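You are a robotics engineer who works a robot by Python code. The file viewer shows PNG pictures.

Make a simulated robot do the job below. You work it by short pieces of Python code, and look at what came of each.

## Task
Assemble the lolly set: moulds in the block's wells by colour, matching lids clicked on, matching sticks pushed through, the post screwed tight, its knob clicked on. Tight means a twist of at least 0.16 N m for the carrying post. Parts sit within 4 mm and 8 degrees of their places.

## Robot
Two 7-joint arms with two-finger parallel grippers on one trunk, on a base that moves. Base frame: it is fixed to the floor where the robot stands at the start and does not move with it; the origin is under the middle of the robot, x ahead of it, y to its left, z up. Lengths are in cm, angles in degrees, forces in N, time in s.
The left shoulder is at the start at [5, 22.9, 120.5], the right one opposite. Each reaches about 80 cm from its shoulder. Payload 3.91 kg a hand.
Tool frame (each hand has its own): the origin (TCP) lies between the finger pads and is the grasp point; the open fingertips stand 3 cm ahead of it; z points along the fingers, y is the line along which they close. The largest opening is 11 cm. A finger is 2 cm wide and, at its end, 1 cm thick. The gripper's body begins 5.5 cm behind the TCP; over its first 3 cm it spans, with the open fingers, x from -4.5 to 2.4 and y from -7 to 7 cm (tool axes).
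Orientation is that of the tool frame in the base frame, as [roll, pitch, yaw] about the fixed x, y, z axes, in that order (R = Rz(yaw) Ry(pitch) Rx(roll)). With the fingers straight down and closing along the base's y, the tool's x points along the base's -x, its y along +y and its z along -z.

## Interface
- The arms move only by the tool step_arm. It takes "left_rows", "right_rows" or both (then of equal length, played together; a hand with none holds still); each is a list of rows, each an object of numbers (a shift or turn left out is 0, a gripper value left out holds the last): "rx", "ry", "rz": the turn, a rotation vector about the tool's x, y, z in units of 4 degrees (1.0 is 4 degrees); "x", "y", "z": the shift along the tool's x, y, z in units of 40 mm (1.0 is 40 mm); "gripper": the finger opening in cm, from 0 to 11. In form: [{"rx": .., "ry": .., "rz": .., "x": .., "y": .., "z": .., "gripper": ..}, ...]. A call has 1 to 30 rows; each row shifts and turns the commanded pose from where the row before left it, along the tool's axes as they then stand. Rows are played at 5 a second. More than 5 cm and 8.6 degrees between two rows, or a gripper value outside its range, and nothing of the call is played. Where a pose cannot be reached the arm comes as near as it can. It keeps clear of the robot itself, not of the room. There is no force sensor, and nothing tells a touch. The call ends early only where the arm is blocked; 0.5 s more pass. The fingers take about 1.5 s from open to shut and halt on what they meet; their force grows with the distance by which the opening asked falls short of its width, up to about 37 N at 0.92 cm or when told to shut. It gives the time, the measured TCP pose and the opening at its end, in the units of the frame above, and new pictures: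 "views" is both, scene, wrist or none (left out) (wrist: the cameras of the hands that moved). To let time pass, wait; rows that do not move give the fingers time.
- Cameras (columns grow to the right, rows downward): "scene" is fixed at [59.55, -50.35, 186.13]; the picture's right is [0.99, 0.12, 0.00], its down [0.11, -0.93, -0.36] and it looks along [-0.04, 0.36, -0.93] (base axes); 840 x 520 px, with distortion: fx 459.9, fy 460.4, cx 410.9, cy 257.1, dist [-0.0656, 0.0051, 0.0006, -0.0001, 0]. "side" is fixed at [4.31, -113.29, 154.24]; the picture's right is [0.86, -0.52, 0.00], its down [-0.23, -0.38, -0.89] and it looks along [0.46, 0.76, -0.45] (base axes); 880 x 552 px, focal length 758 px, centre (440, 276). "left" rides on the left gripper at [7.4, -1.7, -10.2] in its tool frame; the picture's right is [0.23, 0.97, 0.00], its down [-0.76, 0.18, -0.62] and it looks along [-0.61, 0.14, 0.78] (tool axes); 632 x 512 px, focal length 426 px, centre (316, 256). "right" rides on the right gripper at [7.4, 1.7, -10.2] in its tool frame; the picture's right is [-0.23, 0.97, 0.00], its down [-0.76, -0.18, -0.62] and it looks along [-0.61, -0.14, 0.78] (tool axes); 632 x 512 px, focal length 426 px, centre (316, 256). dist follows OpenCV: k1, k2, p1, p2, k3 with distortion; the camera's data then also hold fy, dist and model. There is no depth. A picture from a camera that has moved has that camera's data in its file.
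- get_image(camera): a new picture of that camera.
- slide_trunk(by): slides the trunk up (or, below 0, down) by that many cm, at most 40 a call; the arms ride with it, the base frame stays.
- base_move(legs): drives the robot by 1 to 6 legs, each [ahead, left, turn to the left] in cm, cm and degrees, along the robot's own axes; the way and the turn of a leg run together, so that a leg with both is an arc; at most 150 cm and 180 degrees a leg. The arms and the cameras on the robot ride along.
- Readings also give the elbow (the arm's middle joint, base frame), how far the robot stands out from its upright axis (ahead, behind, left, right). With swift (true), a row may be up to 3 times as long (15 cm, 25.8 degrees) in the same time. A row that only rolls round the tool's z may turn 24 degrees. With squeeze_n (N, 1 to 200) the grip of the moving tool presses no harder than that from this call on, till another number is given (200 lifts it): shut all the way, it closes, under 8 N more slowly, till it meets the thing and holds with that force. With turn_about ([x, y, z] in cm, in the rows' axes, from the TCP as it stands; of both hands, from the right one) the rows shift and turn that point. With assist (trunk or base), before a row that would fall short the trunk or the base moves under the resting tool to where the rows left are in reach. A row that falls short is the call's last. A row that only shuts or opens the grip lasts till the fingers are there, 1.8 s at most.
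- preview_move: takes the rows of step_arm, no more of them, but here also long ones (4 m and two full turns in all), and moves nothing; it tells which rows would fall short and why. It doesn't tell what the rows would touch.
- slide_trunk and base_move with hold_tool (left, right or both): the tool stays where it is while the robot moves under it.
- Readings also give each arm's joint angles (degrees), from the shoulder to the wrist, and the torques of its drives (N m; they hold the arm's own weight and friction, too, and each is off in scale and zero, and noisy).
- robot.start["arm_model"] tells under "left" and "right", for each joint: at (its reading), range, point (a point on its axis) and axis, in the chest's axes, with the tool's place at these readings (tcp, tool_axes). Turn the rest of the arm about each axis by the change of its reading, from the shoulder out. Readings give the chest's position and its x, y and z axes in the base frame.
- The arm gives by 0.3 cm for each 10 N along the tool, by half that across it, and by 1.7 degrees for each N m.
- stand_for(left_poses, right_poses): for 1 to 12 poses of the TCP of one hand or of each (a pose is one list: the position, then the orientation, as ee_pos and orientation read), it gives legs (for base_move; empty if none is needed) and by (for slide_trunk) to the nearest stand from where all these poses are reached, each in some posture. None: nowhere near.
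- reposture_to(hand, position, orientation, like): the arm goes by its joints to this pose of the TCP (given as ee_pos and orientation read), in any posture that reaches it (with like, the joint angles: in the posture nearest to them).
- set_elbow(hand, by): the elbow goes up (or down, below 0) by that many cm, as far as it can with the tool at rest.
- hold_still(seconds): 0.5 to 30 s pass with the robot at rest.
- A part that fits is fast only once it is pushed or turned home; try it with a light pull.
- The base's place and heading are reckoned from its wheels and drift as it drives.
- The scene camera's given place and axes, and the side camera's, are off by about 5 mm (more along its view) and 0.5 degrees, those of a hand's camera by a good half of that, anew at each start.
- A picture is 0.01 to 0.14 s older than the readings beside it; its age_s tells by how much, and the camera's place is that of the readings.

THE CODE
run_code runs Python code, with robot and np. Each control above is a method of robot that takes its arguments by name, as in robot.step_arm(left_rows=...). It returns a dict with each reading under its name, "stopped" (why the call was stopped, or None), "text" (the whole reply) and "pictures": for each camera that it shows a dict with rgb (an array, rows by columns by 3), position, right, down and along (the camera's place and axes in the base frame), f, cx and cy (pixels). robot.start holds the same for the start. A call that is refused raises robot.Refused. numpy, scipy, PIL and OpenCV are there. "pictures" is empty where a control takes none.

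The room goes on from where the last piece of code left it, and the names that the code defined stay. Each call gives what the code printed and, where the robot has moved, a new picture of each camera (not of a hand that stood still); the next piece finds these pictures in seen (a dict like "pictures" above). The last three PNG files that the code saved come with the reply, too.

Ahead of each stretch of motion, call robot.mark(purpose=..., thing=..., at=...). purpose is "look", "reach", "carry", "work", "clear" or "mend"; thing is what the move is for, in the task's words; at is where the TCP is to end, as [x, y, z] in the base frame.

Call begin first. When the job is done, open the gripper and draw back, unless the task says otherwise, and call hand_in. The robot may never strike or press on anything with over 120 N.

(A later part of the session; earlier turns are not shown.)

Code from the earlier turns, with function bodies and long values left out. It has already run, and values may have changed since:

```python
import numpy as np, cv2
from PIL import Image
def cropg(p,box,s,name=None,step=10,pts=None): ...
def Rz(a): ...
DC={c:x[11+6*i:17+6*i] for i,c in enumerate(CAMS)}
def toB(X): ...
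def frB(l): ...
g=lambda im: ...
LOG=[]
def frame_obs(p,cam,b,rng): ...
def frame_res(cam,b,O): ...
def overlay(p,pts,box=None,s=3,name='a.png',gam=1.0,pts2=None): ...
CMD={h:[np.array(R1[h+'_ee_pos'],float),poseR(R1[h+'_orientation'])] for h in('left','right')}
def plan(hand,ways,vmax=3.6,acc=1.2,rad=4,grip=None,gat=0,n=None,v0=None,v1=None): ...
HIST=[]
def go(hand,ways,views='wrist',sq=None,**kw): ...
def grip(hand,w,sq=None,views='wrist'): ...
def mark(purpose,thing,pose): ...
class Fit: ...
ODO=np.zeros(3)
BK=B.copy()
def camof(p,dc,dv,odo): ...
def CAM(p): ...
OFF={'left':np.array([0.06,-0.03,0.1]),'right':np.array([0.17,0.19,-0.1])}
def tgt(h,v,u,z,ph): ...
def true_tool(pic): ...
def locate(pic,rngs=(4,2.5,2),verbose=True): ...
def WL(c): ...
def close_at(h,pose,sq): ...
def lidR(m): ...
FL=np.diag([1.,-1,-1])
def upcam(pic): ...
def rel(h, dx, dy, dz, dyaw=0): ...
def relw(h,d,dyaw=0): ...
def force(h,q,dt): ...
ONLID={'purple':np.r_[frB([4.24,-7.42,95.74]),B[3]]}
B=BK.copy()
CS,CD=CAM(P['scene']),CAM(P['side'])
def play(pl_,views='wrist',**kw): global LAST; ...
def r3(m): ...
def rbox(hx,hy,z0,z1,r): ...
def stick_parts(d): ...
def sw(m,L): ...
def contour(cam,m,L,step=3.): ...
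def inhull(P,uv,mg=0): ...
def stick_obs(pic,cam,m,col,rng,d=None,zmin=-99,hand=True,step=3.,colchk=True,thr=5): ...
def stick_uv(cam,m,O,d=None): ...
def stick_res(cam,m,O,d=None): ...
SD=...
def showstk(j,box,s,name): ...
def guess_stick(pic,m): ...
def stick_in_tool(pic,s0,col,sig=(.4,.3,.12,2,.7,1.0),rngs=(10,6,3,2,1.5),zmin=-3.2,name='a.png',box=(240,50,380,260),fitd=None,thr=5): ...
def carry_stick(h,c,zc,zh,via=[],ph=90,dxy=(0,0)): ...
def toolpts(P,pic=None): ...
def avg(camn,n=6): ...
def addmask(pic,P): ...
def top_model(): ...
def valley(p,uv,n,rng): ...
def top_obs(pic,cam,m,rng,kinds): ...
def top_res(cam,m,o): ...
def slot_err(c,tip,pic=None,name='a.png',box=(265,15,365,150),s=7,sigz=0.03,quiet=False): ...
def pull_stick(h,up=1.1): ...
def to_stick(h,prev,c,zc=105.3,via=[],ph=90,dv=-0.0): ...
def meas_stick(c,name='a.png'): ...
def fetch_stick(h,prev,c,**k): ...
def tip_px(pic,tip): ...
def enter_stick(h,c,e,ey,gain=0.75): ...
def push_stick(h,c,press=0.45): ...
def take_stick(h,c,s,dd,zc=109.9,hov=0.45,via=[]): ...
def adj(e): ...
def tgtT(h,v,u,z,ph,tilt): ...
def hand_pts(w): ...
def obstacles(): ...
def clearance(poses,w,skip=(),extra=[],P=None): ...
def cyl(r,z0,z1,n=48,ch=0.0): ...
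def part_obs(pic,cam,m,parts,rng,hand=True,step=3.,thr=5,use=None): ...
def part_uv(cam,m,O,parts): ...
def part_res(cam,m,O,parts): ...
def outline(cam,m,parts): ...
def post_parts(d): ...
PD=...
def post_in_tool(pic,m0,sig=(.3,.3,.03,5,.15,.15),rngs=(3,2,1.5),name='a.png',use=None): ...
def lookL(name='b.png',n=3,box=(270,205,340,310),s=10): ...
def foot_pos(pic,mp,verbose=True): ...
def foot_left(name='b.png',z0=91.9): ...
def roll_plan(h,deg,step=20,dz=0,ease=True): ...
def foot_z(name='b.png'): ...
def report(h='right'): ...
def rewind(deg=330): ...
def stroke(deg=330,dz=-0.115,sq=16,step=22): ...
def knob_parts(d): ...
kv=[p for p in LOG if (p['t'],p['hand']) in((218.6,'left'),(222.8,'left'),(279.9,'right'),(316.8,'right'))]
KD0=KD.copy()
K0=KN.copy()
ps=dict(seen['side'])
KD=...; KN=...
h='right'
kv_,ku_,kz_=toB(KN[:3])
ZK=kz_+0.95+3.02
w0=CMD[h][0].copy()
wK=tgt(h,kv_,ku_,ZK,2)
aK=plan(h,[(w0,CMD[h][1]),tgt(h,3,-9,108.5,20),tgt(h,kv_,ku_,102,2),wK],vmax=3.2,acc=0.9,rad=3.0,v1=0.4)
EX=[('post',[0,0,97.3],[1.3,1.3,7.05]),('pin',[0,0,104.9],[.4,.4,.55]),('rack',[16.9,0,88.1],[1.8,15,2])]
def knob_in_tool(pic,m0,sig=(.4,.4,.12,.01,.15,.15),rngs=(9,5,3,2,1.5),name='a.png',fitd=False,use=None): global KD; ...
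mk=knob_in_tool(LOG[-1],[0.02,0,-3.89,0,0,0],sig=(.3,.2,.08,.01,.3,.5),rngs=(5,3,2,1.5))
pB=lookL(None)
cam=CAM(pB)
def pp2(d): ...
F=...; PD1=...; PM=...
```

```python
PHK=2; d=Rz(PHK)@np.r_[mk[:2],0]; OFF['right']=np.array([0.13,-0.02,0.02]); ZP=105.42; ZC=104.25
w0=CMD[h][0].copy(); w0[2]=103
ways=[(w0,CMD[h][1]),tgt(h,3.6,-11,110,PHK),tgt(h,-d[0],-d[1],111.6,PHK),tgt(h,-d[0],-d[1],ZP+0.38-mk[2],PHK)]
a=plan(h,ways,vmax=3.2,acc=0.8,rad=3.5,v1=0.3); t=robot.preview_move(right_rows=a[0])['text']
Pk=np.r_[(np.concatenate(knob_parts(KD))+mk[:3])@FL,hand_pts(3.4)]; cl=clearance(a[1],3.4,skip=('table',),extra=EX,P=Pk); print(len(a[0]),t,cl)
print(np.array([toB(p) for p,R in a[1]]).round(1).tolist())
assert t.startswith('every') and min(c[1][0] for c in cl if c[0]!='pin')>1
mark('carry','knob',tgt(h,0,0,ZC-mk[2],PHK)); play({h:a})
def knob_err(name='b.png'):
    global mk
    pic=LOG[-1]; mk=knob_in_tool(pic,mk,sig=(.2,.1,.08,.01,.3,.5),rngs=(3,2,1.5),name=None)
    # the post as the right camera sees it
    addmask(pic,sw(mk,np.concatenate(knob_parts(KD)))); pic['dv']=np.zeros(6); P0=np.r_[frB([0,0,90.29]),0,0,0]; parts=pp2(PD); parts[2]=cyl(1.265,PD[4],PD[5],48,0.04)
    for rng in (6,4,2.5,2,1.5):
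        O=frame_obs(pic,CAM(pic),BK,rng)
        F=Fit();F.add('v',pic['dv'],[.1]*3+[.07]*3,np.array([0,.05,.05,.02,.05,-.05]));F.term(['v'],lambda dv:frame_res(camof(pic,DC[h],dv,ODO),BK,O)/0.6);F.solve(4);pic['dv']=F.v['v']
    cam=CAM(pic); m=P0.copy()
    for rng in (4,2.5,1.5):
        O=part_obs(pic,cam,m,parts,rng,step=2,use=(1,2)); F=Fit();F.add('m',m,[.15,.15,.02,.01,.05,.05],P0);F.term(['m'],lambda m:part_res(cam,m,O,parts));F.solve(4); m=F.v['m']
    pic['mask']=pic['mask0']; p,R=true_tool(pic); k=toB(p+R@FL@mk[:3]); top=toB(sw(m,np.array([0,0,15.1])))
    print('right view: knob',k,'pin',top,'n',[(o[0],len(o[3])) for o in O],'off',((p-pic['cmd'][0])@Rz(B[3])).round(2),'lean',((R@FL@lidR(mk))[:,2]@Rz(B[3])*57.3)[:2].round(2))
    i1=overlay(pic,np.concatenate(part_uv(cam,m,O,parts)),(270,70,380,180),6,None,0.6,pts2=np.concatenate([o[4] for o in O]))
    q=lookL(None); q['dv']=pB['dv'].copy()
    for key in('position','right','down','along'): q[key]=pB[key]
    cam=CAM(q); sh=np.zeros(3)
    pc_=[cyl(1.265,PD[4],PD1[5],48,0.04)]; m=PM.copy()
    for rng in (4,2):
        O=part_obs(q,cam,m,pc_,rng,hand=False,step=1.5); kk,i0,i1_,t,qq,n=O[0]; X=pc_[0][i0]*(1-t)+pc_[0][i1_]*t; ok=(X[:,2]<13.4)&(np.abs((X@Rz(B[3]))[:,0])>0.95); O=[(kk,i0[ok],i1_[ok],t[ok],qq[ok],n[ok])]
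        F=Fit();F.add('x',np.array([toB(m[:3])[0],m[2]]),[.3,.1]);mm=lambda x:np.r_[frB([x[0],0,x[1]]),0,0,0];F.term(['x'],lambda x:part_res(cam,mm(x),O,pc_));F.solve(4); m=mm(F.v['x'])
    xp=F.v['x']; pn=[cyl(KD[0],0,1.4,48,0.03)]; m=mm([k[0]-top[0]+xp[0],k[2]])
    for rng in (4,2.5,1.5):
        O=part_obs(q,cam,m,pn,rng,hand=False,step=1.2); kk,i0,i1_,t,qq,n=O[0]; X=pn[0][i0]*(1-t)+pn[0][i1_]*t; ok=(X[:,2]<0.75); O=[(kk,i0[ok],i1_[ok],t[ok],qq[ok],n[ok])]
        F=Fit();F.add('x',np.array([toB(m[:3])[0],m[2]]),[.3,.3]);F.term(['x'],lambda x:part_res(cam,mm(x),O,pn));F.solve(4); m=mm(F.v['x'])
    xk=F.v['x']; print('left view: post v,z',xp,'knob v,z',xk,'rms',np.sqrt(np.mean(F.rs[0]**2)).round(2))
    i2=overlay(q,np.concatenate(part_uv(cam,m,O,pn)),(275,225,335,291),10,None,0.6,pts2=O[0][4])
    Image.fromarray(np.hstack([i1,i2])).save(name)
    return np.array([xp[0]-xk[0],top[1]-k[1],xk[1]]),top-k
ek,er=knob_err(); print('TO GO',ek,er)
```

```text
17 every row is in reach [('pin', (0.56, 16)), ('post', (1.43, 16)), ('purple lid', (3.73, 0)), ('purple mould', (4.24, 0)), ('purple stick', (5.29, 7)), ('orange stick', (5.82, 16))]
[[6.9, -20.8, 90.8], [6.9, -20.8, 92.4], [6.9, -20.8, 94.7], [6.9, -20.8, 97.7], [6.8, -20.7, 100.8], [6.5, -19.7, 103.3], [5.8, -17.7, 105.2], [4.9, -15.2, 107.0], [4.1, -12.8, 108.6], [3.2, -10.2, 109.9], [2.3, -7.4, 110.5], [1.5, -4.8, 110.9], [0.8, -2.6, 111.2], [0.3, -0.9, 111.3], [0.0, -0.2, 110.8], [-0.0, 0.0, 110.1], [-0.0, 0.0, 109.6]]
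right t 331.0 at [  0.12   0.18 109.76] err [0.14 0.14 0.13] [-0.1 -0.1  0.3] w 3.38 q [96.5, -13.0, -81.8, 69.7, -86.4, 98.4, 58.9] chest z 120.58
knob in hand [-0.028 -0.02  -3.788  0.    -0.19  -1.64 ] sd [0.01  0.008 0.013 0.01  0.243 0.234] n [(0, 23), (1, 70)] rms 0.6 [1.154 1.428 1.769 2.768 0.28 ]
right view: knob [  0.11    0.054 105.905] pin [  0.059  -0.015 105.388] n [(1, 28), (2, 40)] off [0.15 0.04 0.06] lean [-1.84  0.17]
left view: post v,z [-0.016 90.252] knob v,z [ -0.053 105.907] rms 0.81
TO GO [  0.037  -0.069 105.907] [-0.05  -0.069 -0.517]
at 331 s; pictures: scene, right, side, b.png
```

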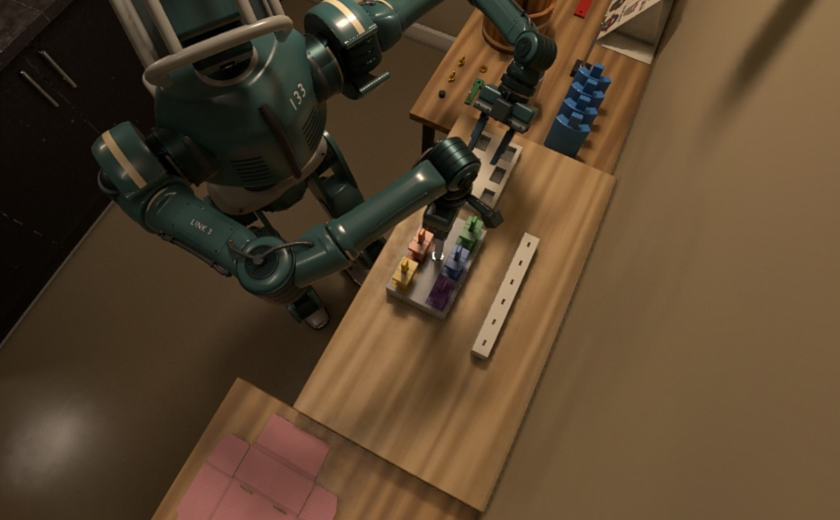

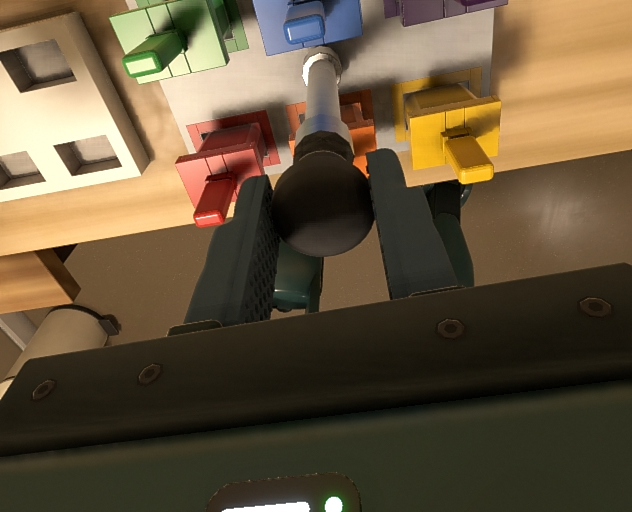

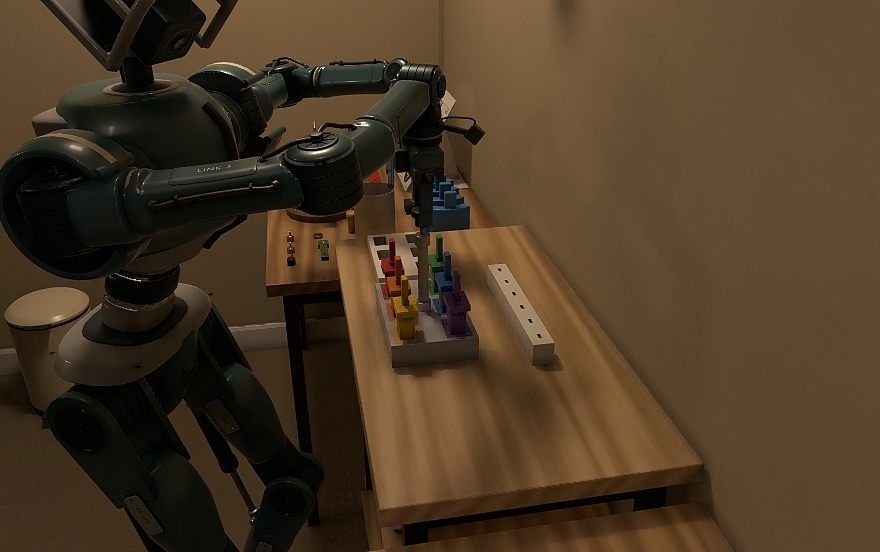

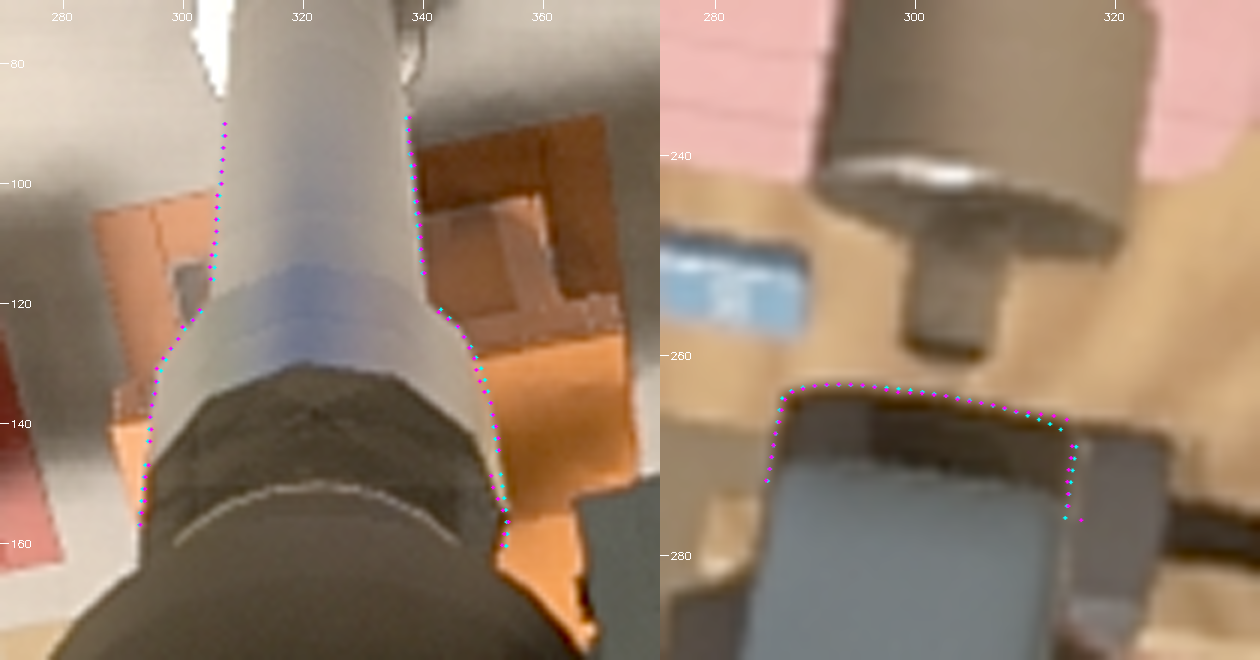

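```python
mk0=np.array([-0.109,-0.014,-3.851,0,0,0]); mk=mk0.copy(); t0K=HIST[-1][6]
_kit=knob_in_tool
def knob_in_tool(pic,m0,**k): return mk0.copy()
d=np.array([0.03,-0.055,0])
go(h,[relw(h,d+[0,0,-0.25]),relw(h,d+[0,0,-0.5-0.45])],vmax=0.2,acc=0.3,v0=0.12,v1=0.14,rad=0.05)
ek,er=knob_err(); print('TO GO',ek,er,'force',force(h,HIST[-1][7],np.array(HIST[-1][6])-t0K))
```

```text
right t 332.3 at [ -0.01   0.02 108.61] err [-0.02  0.03 -0.07] [-0.1 -0.1  0.3] w 3.38 q [95.5, -12.6, -82.7, 70.6, -87.0, 97.4, 59.3] chest z 120.58
right view: knob [ -0.055  -0.027 104.813] pin [  0.021  -0.032 105.398] n [(1, 33), (2, 33)] off [ 0.03  0.01 -0.02] lean [-0.28  0.02]
left view: post v,z [-0.027 90.26 ] knob v,z [ -0.078 104.881] rms 0.44
TO GO [  0.051  -0.005 104.881] [ 0.076 -0.005  0.585] force [0.702 0.132 0.307]
at 332 s; pictures: scene, right, side, b.png
```

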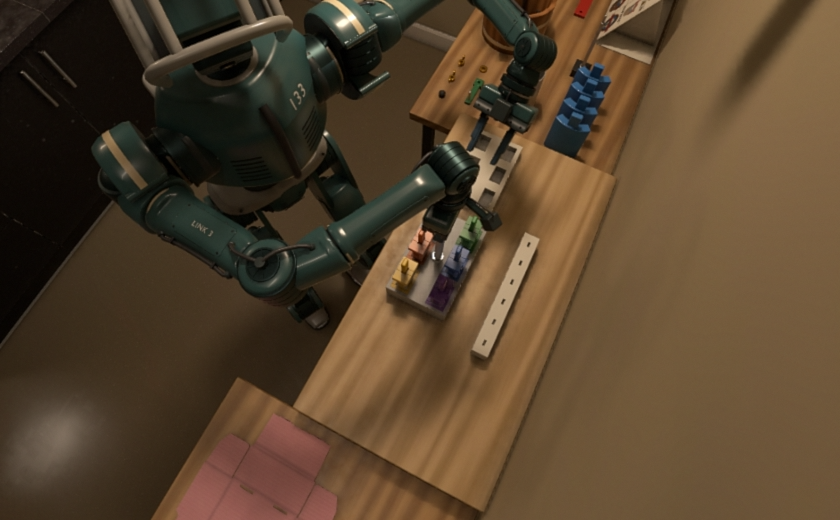

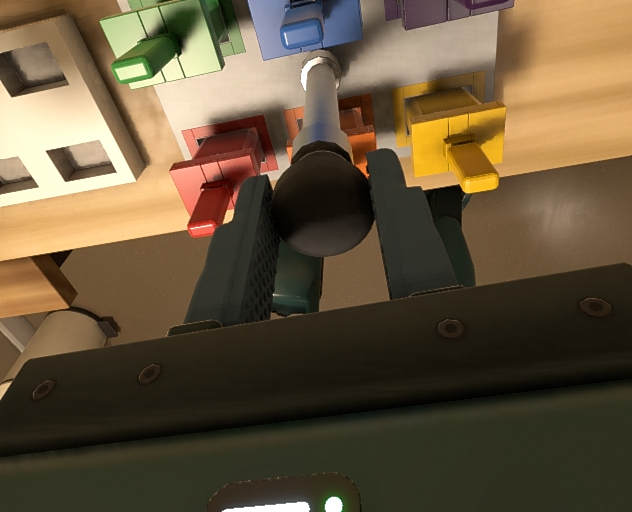

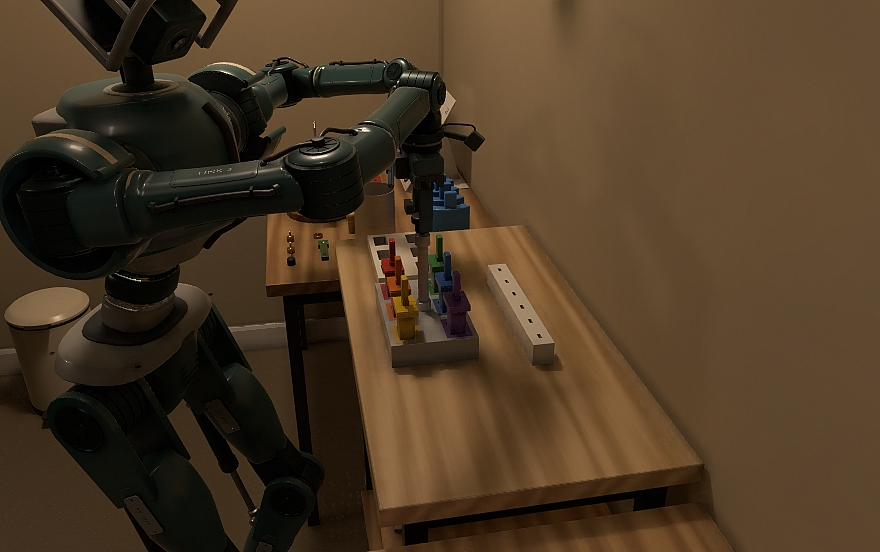

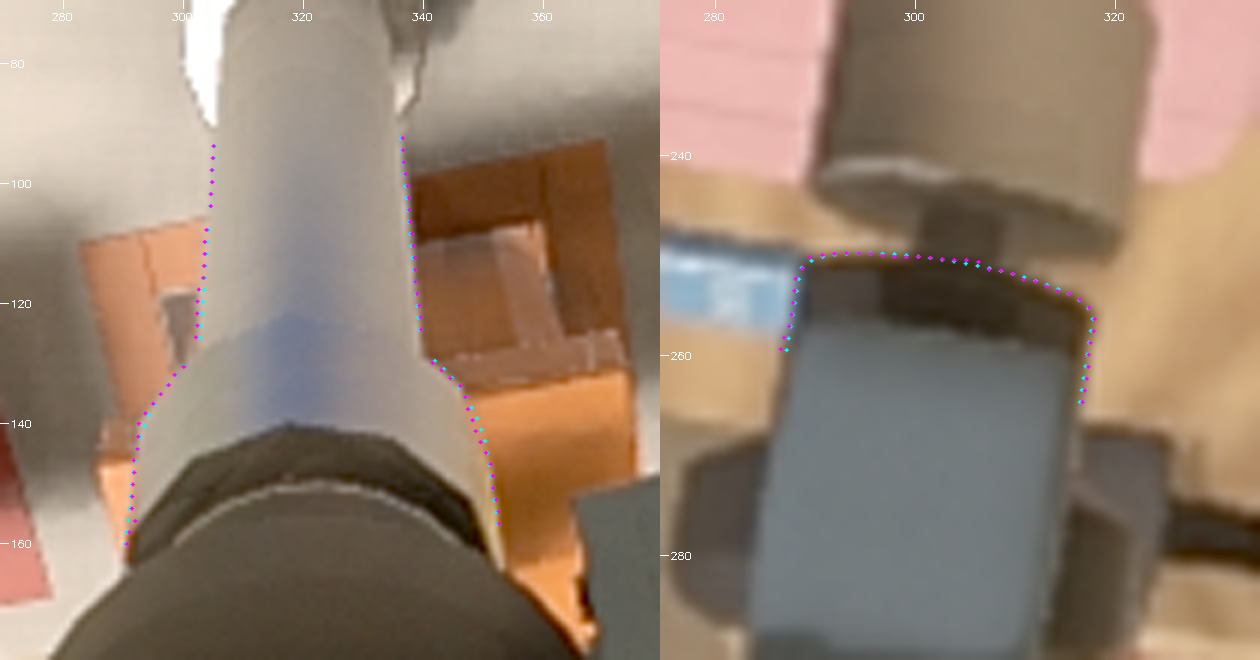

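```python
mark('work','knob',tgt(h,0,0,ZC-mk[2],PHK))
go(h,[relw(h,[0.04,0,-0.3]),relw(h,[0.04,0,-0.62-1.1])],vmax=0.3,acc=0.3,v0=0.15,v1=0.15,rad=0.05)
ek,er=knob_err(); print('TO GO',ek,er,'force',force(h,HIST[-1][7],np.array(HIST[-1][6])-t0K))
mm_=_kit(LOG[-1],mk0,sig=(.2,.1,.1,.01,.3,.3),rngs=(4,3,2,1.5),use=(1,))
```

```text
right t 333.8 at [  0.09   0.11 108.13] err [0.04 0.12 1.17] [-0.2 -0.2  0.3] w 3.38 q [94.9, -12.8, -83.3, 70.2, -87.5, 96.9, 58.9] chest z 120.49
right view: knob [  0.004  -0.035 104.192] pin [  0.048  -0.048 105.397] n [(1, 35), (2, 27)] off [0.04 0.   1.08] lean [-0.35  0.01]
left view: post v,z [ 0.129 90.2  ] knob v,z [  0.137 104.21 ] rms 0.65
TO GO [ -0.008  -0.013 104.21 ] [ 0.045 -0.013  1.205] force [-0.937 -2.102 25.233]
knob in hand [-0.113 -0.002 -3.84  -0.     0.182 -0.005] sd [0.017 0.01  0.017 0.01  0.281 0.287] n [(1, 73)] rms 0.52 [1.154 1.428 1.769 2.768 0.28 ]
at 334 s; pictures: scene, right, side, b.png, a.png
```

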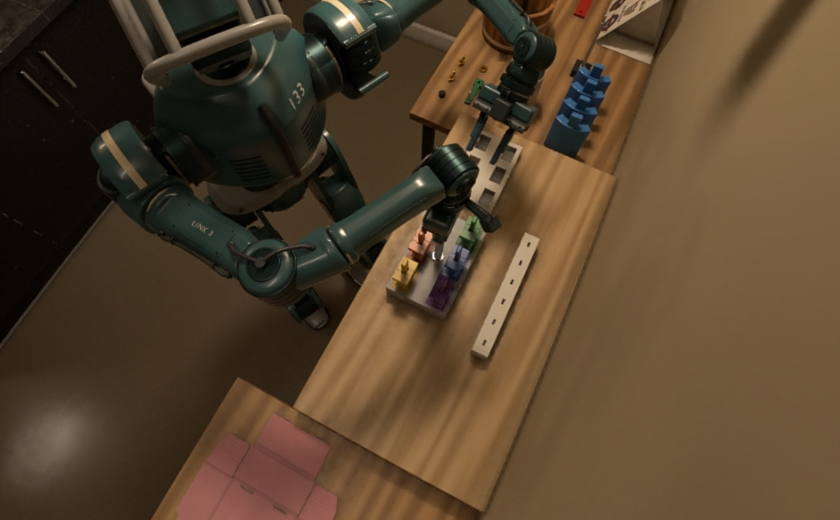

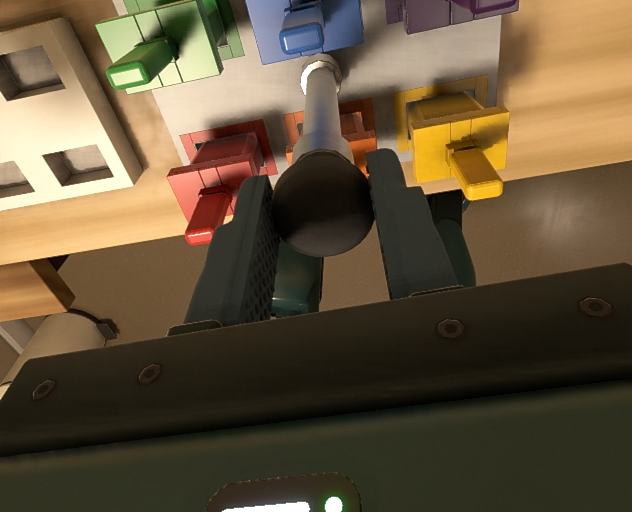

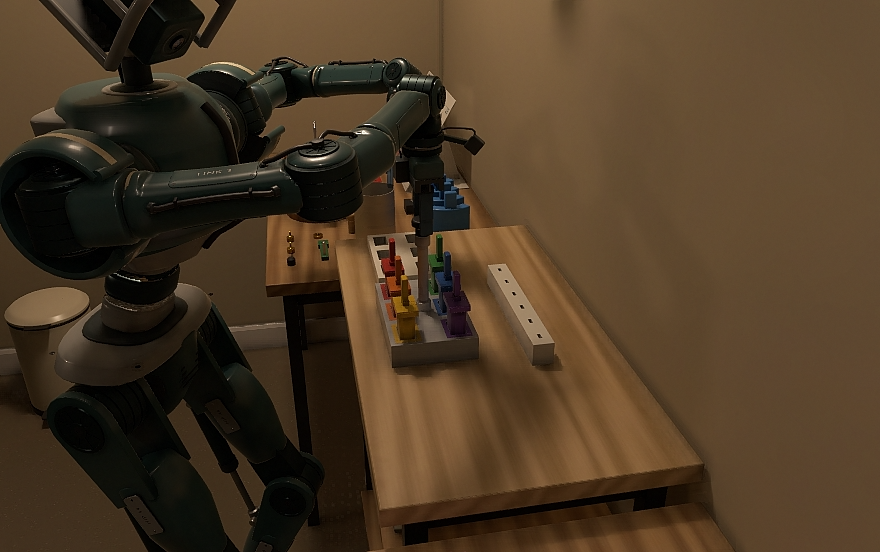

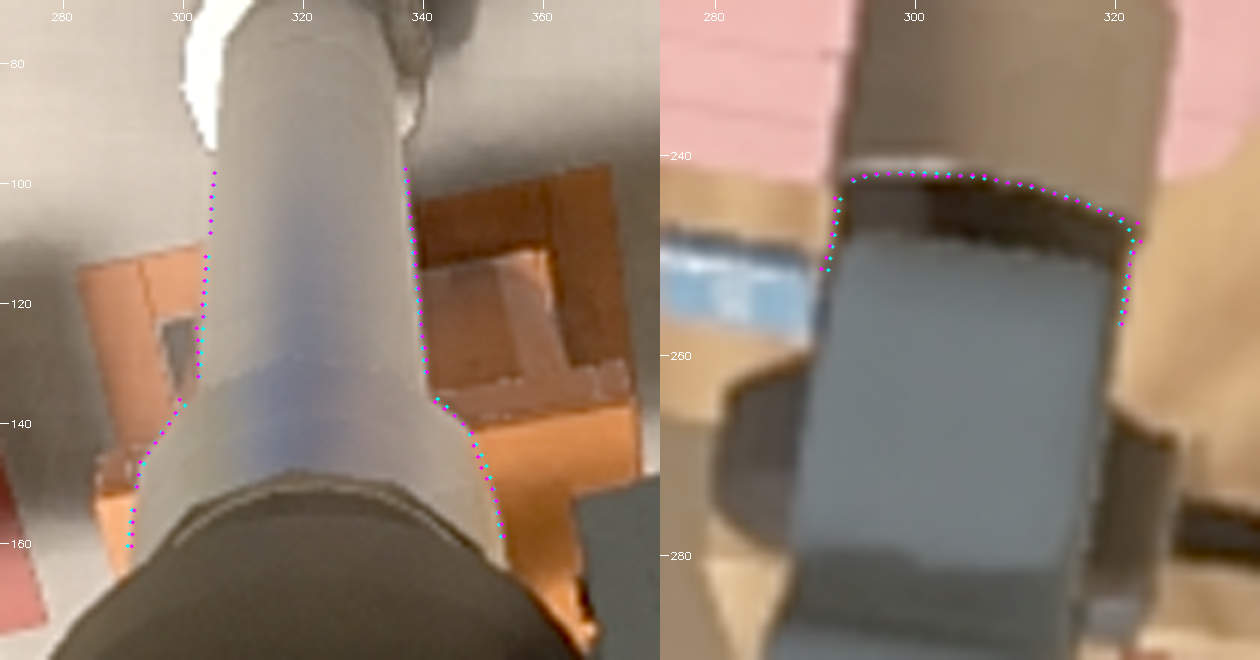

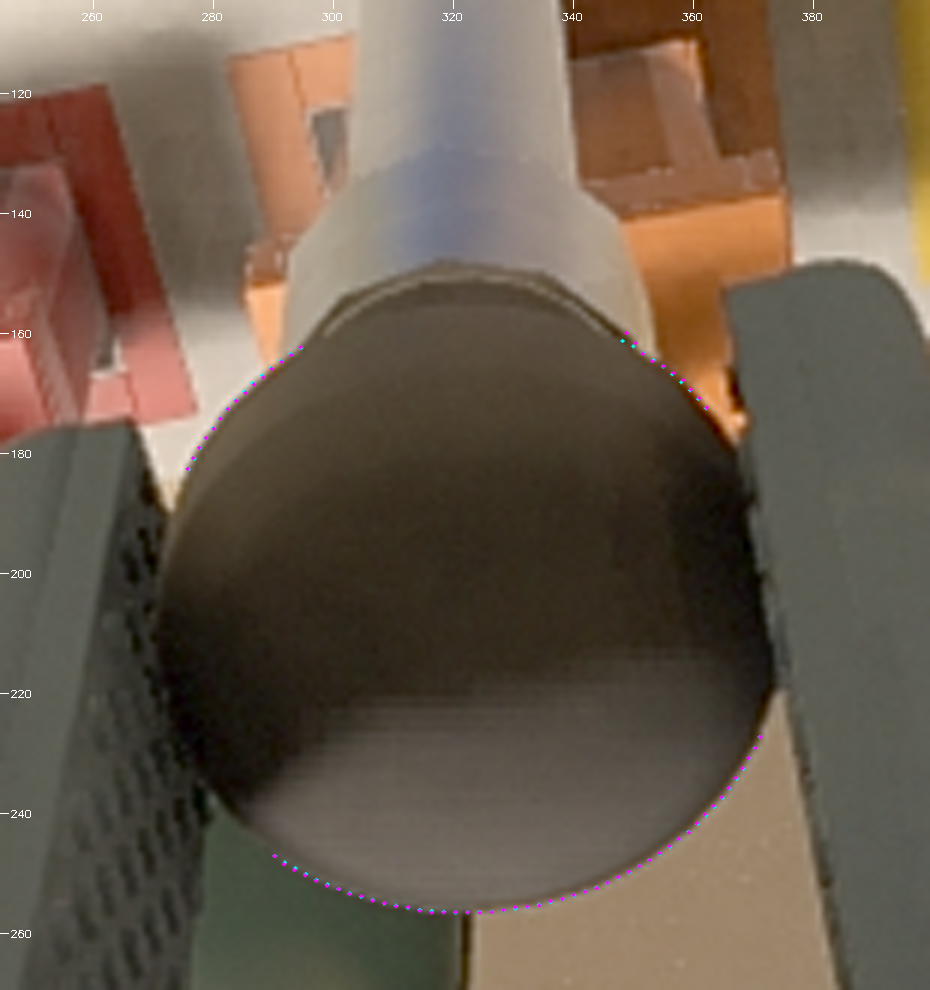

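```python
go(h,[relw(h,[0,0,1.06+0.33])],vmax=0.35,acc=0.3,v1=0.1)
ek,er=knob_err(); print('TO GO',ek,er,'force',force(h,HIST[-1][7],np.array(HIST[-1][6])-t0K))
```

```text
right t 335.0 at [  0.12   0.12 108.14] err [ 0.07  0.14 -0.21] [-0.3 -0.   0.3] w 3.38 q [95.1, -12.8, -83.3, 70.3, -87.3, 97.0, 59.1] chest z 120.42
right view: knob [  0.036  -0.001 104.208] pin [  0.067  -0.018 105.396] n [(1, 37), (2, 27)] off [ 0.09  0.05 -0.29] lean [-0.09  0.18]
left view: post v,z [ 0.007 90.235] knob v,z [  0.017 104.232] rms 0.7
TO GO [ -0.01   -0.017 104.232] [ 0.03  -0.017  1.187] force [-3.294 -2.101 -7.721]
at 335 s; pictures: scene, side, b.png
```

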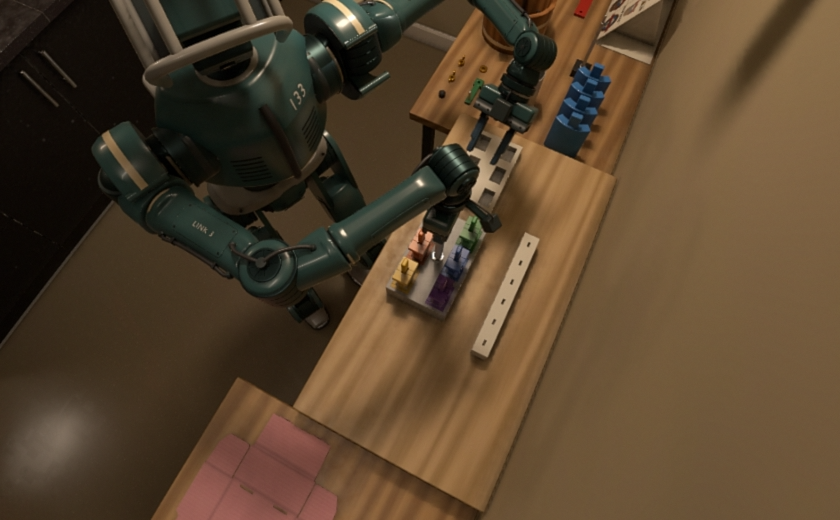

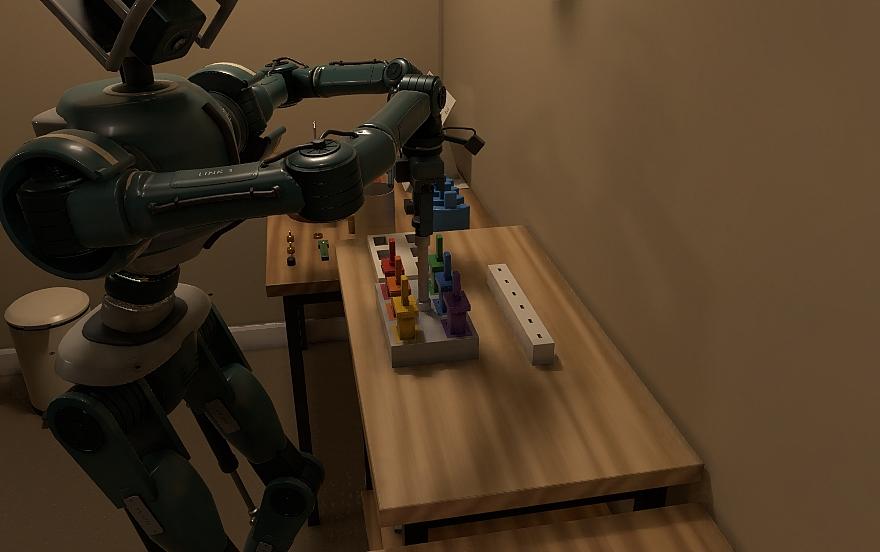

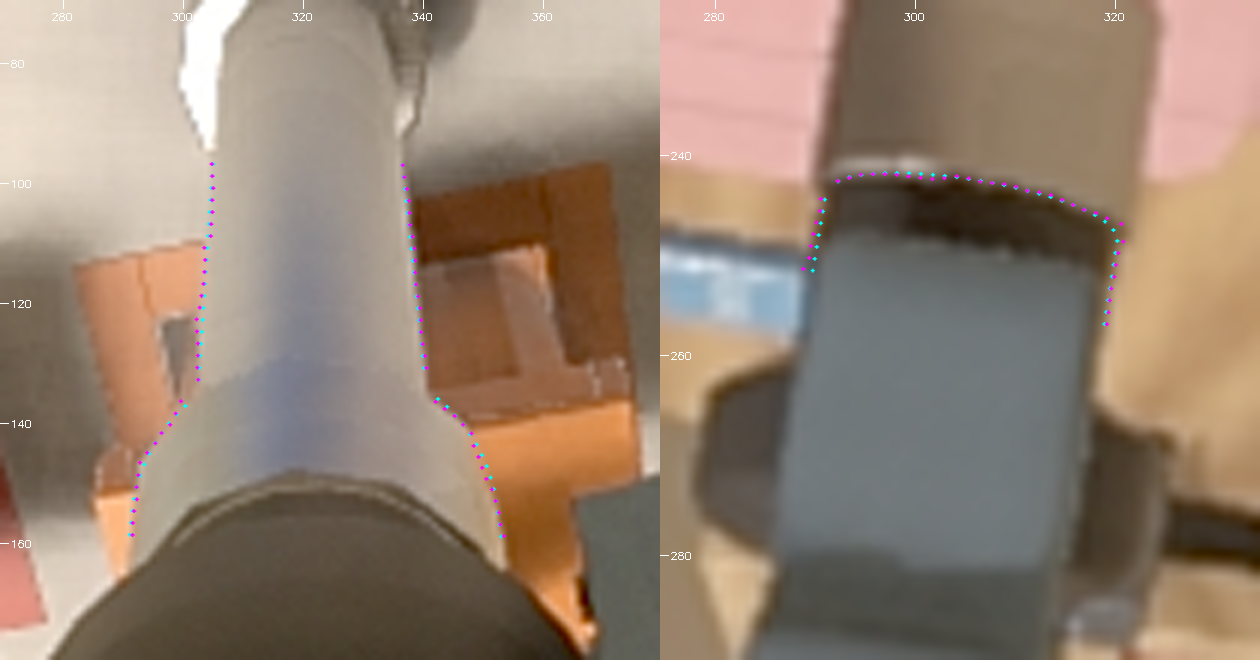

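```python
w0=CMD[h][0].copy(); w0[2]=113.2; wE=tgt(h,-3,-20,113,20)
a=plan(h,[(w0,CMD[h][1]),wE],vmax=3.0,acc=0.8,rad=2.0)
EX2=EX+[('knob',[0,0,105.65],[1.8,1.8,1.4])]
t=robot.preview_move(right_rows=a[0])['text']; cl=clearance(a[1],6,extra=EX2); print(t,cl); assert t.startswith('every') and cl[0][1][0]>0.7
mark('clear','knob',wE); grip(h,6,views='none'); play({h:a})
pF=lookL(None); pF['w']=4.5
cropg(g(pF['rgb']),(200,0,470,310),4,'a.png',20)
A=avg('side',3); cropg(g(A.astype(np.uint8)),(360,205,500,375),7,'b.png',10)
C_=avg('scene',3); cropg(g(C_.astype(np.uint8)),(370,185,505,330),8,'c.png',10);
```

```text
every row is in reach [('knob', (1.23, 0)), ('post', (2.47, 0)), ('pin', (2.75, 0)), ('blue stick', (6.52, 0)), ('orange stick', (6.55, 0)), ('purple stick', (6.61, 0))]
right t 335.8 at [  0.2    0.01 108.42] err [0.15 0.03 0.07] [-0.3 -0.   0.3] w 6.02 q [95.4, -12.9, -83.1, 69.8, -87.1, 97.3, 58.7] chest z 120.45
right t 338.8 at [ -3.14 -19.8  112.96] err [-0.01  0.18 -0.02] [ 0.1 -0.2  0.1] w 6.02 q [102.0, 20.8, -83.9, 92.0, -78.4, 99.7, 30.6] chest z 120.1
at 339 s; pictures: scene, right, side, a.png, b.png, c.png
```

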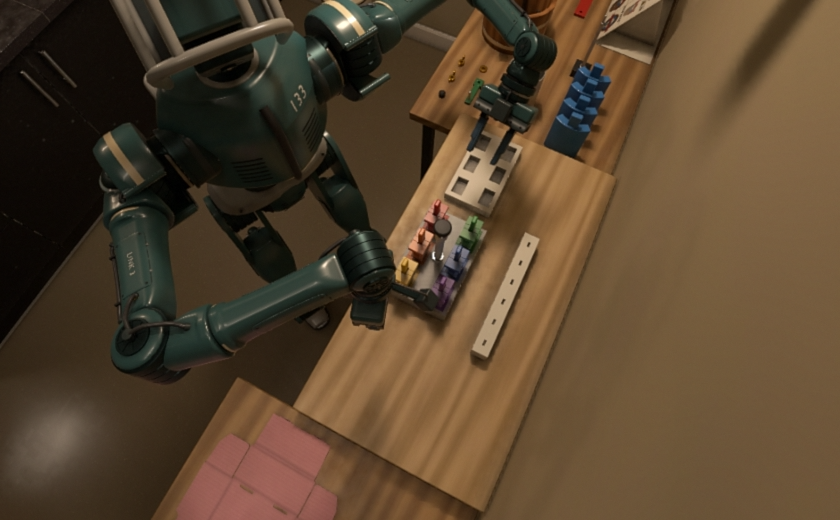

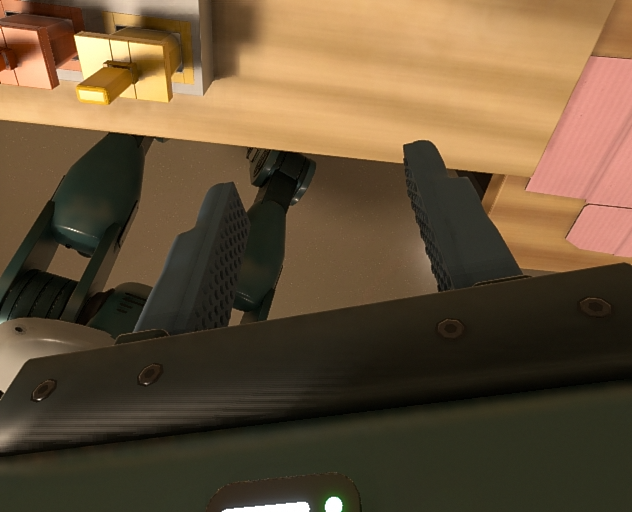

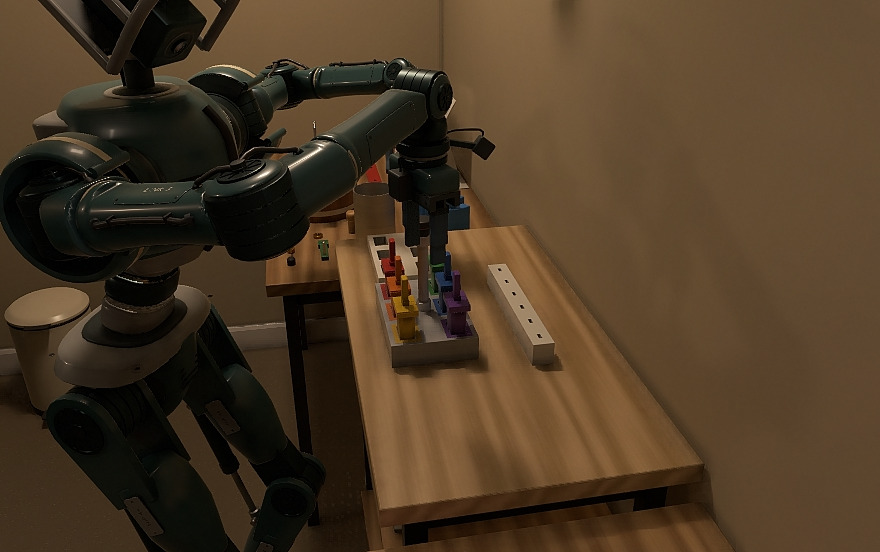

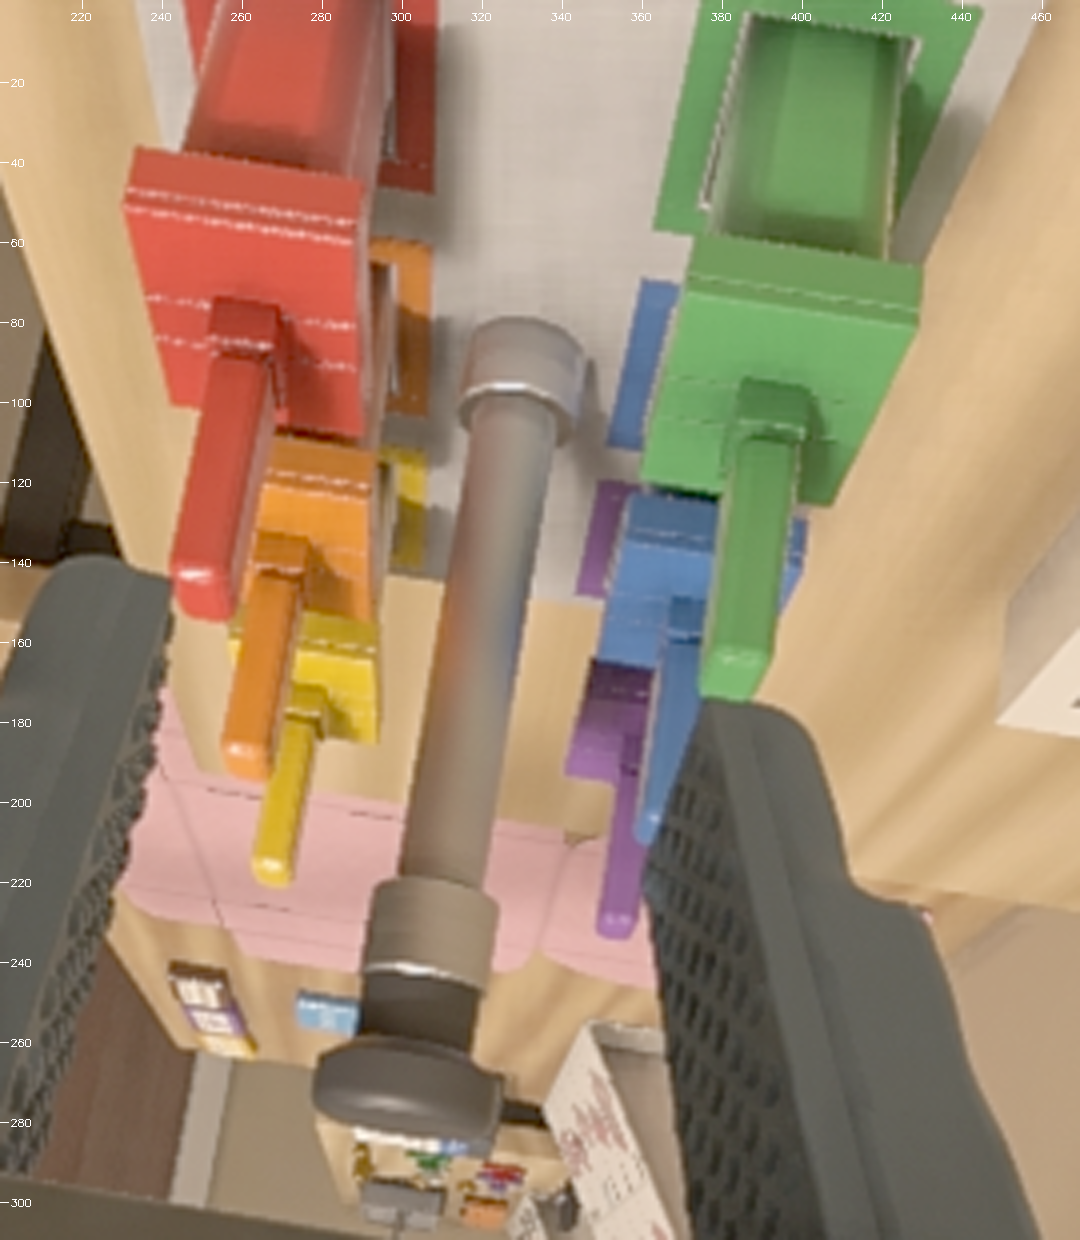

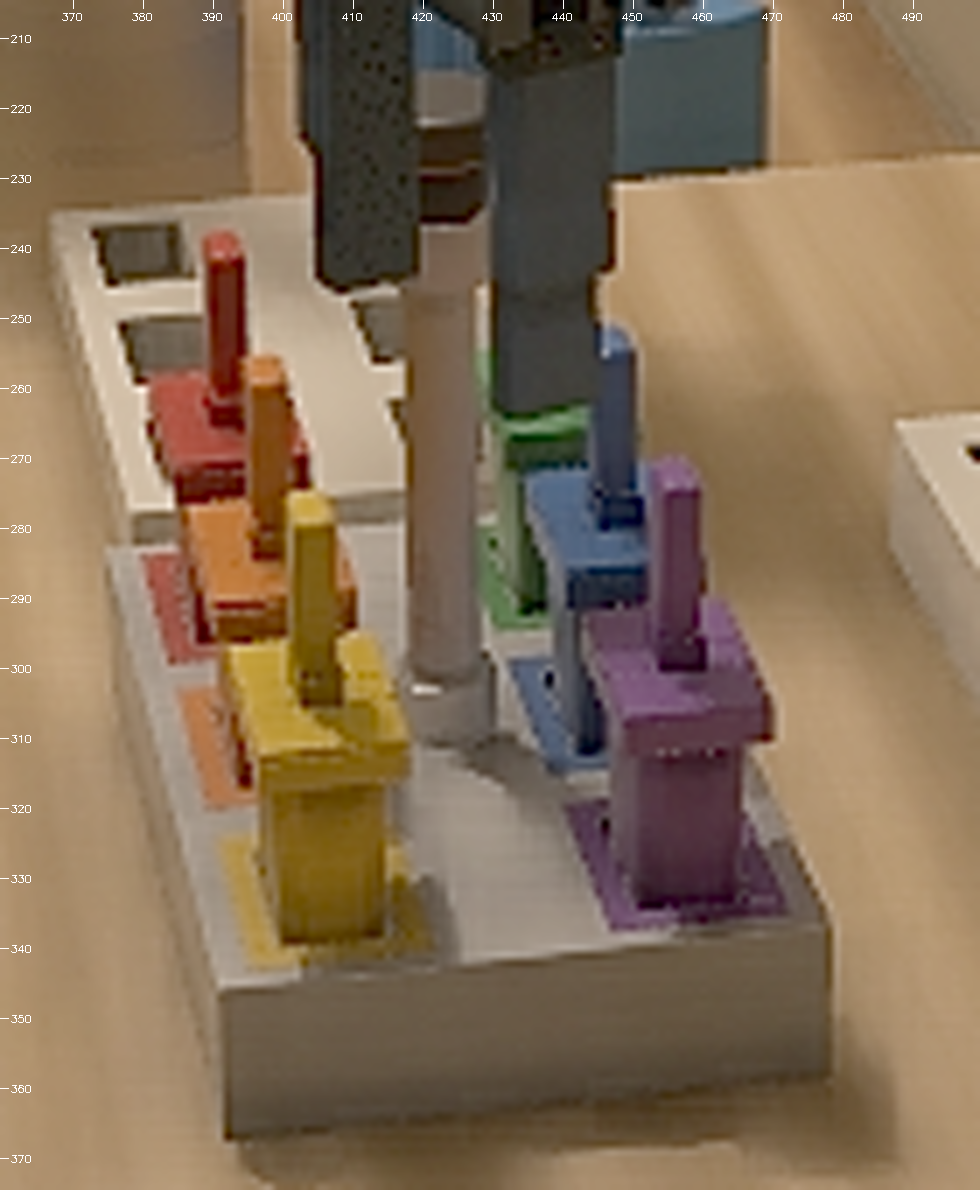

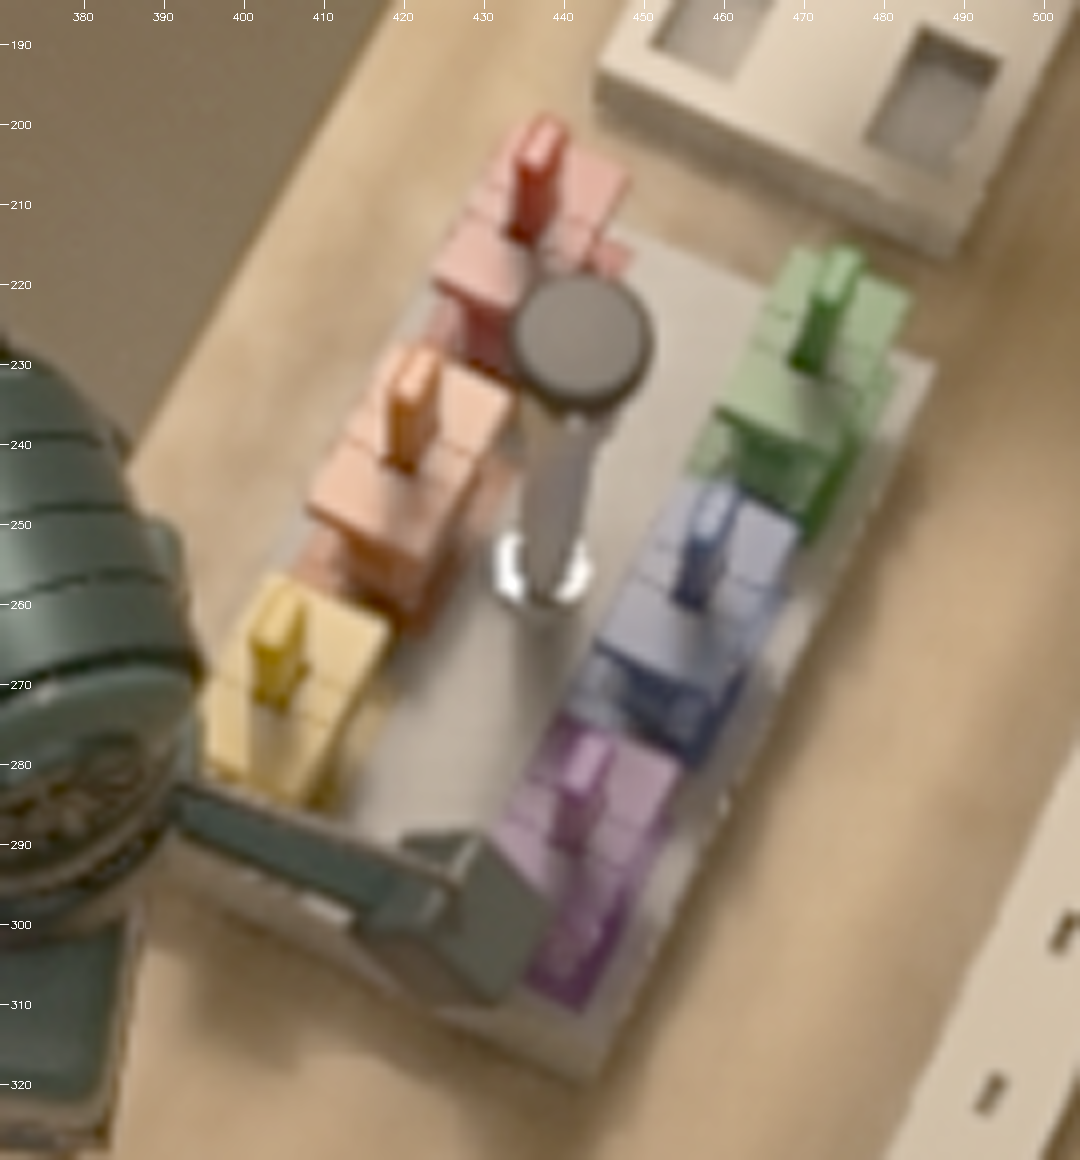

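```python
locate(pF); pS={'rgb':A.round().astype(np.uint8)}; pC={'rgb':C_.round().astype(np.uint8)}
pRr=LOG[-1]; locate(pRr)
VV=[(pF,CAM(pF),True,2.,1.),(pS,CD,False,1.5,.5),(pC,CS,False,1.5,.4),(pRr,CAM(pRr),True,2.,1.)]
hp=[stick_parts(SD)[0]]
for c in ONLID:
    v,u=WL(c); m0=np.r_[frB([v,u,96.45]),B[3],0,0]; m=m0.copy()
    for rng in (2.5,1.5):
        F=Fit();F.add('m',m,[.3,.3,.3,3,3,3],m0)
        for p,cam,hd,st,wt in VV:
            if ((sw(m,hp[0])-cam['position'])@cam['along']).min()<3: continue
            O=part_obs(p,cam,m,hp,rng if hd else 1.5,hand=hd,step=st)
            if O:
                k,i0,i1,t,q,n=O[0]; X=hp[0][i0]*(1-t)+hp[0][i1]*t; ok=X[:,2]>0.6; O=[(k,i0[ok],i1[ok],t[ok],q[ok],n[ok])]
                if ok.sum()>3: F.term(['m'],lambda m,O=O,cam=cam,wt=wt:part_res(cam,m,O,hp)*wt)
        F.solve(4); m=F.v['m']
    print(c,'off well centre / collar (mm)',((toB(m[:3])-[v,u,96.45])*10).round(1),'yaw, lean (deg)',(m[3:]-[B[3],0,0]).round(1),'sd',(F.sd['m'][:3]*10).round(1))
m0=np.r_[frB([0,0,104.25]),0,0,0]; m=m0.copy()
for rng in (2.5,1.5):
    F=Fit();F.add('m',m,[.3,.3,.3,.01,3,3],m0)
    for p,cam,hd,st,wt in (VV[0],VV[2]):
        O=part_obs(p,cam,m,knob_parts(KD),rng if hd else 1.5,hand=hd,step=st); F.term(['m'],lambda m,O=O,cam=cam,wt=wt:part_res(cam,m,O,knob_parts(KD))*wt)
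    F.solve(4); m=F.v['m']
print('knob',((toB(m[:3])-[0,0,104.25])*10).round(1),m[4:].round(1))
```

```text
located [  0.364  19.991 108.567] rot [0.048 0.078 0.105] off [ 0.224 -0.149  0.237] dv [ 0.032 -0.112  0.046 -0.071  0.11  -0.049] n 40 rms 0.426
located [ -2.97  -19.82  113.045] rot [ 0.054 -0.249  0.029] off [0.16  0.16  0.065] dv [-0.119  0.025 -0.016  0.002  0.09   0.003] n 24 rms 0.69
purple off well centre / collar (mm) [0.5 0.9 0.6] yaw, lean (deg) [ 4.2 -0.7 -1.1] sd [0.5 1.2 0.3]
red off well centre / collar (mm) [-0.2 -0.5  0.1] yaw, lean (deg) [ 1.3  1.6 -0.8] sd [0.7 1.1 0.4]
green off well centre / collar (mm) [ 0.5 -0.6  0.1] yaw, lean (deg) [-2.1  0.3  0.1] sd [0.4 1.8 0.7]
yellow off well centre / collar (mm) [-0.5  0.2 -2. ] yaw, lean (deg) [-1.4 -0.4  0.2] sd [0.1 0.4 0.3]
blue off well centre / collar (mm) [-0.2 -1.3  0.2] yaw, lean (deg) [-1.4  0.4  0.8] sd [0.5 1.4 1. ]
orange off well centre / collar (mm) [-0.4  0.3  0.3] yaw, lean (deg) [-0.3  1.5  0.2] sd [0.6 1.2 0.3]
knob [-0.   2.3  0.7] [1.5 0.7]
at 339 s; pictures: none, as the robot has not moved
```

Request:
hand_in()

```text
Handed in.
```

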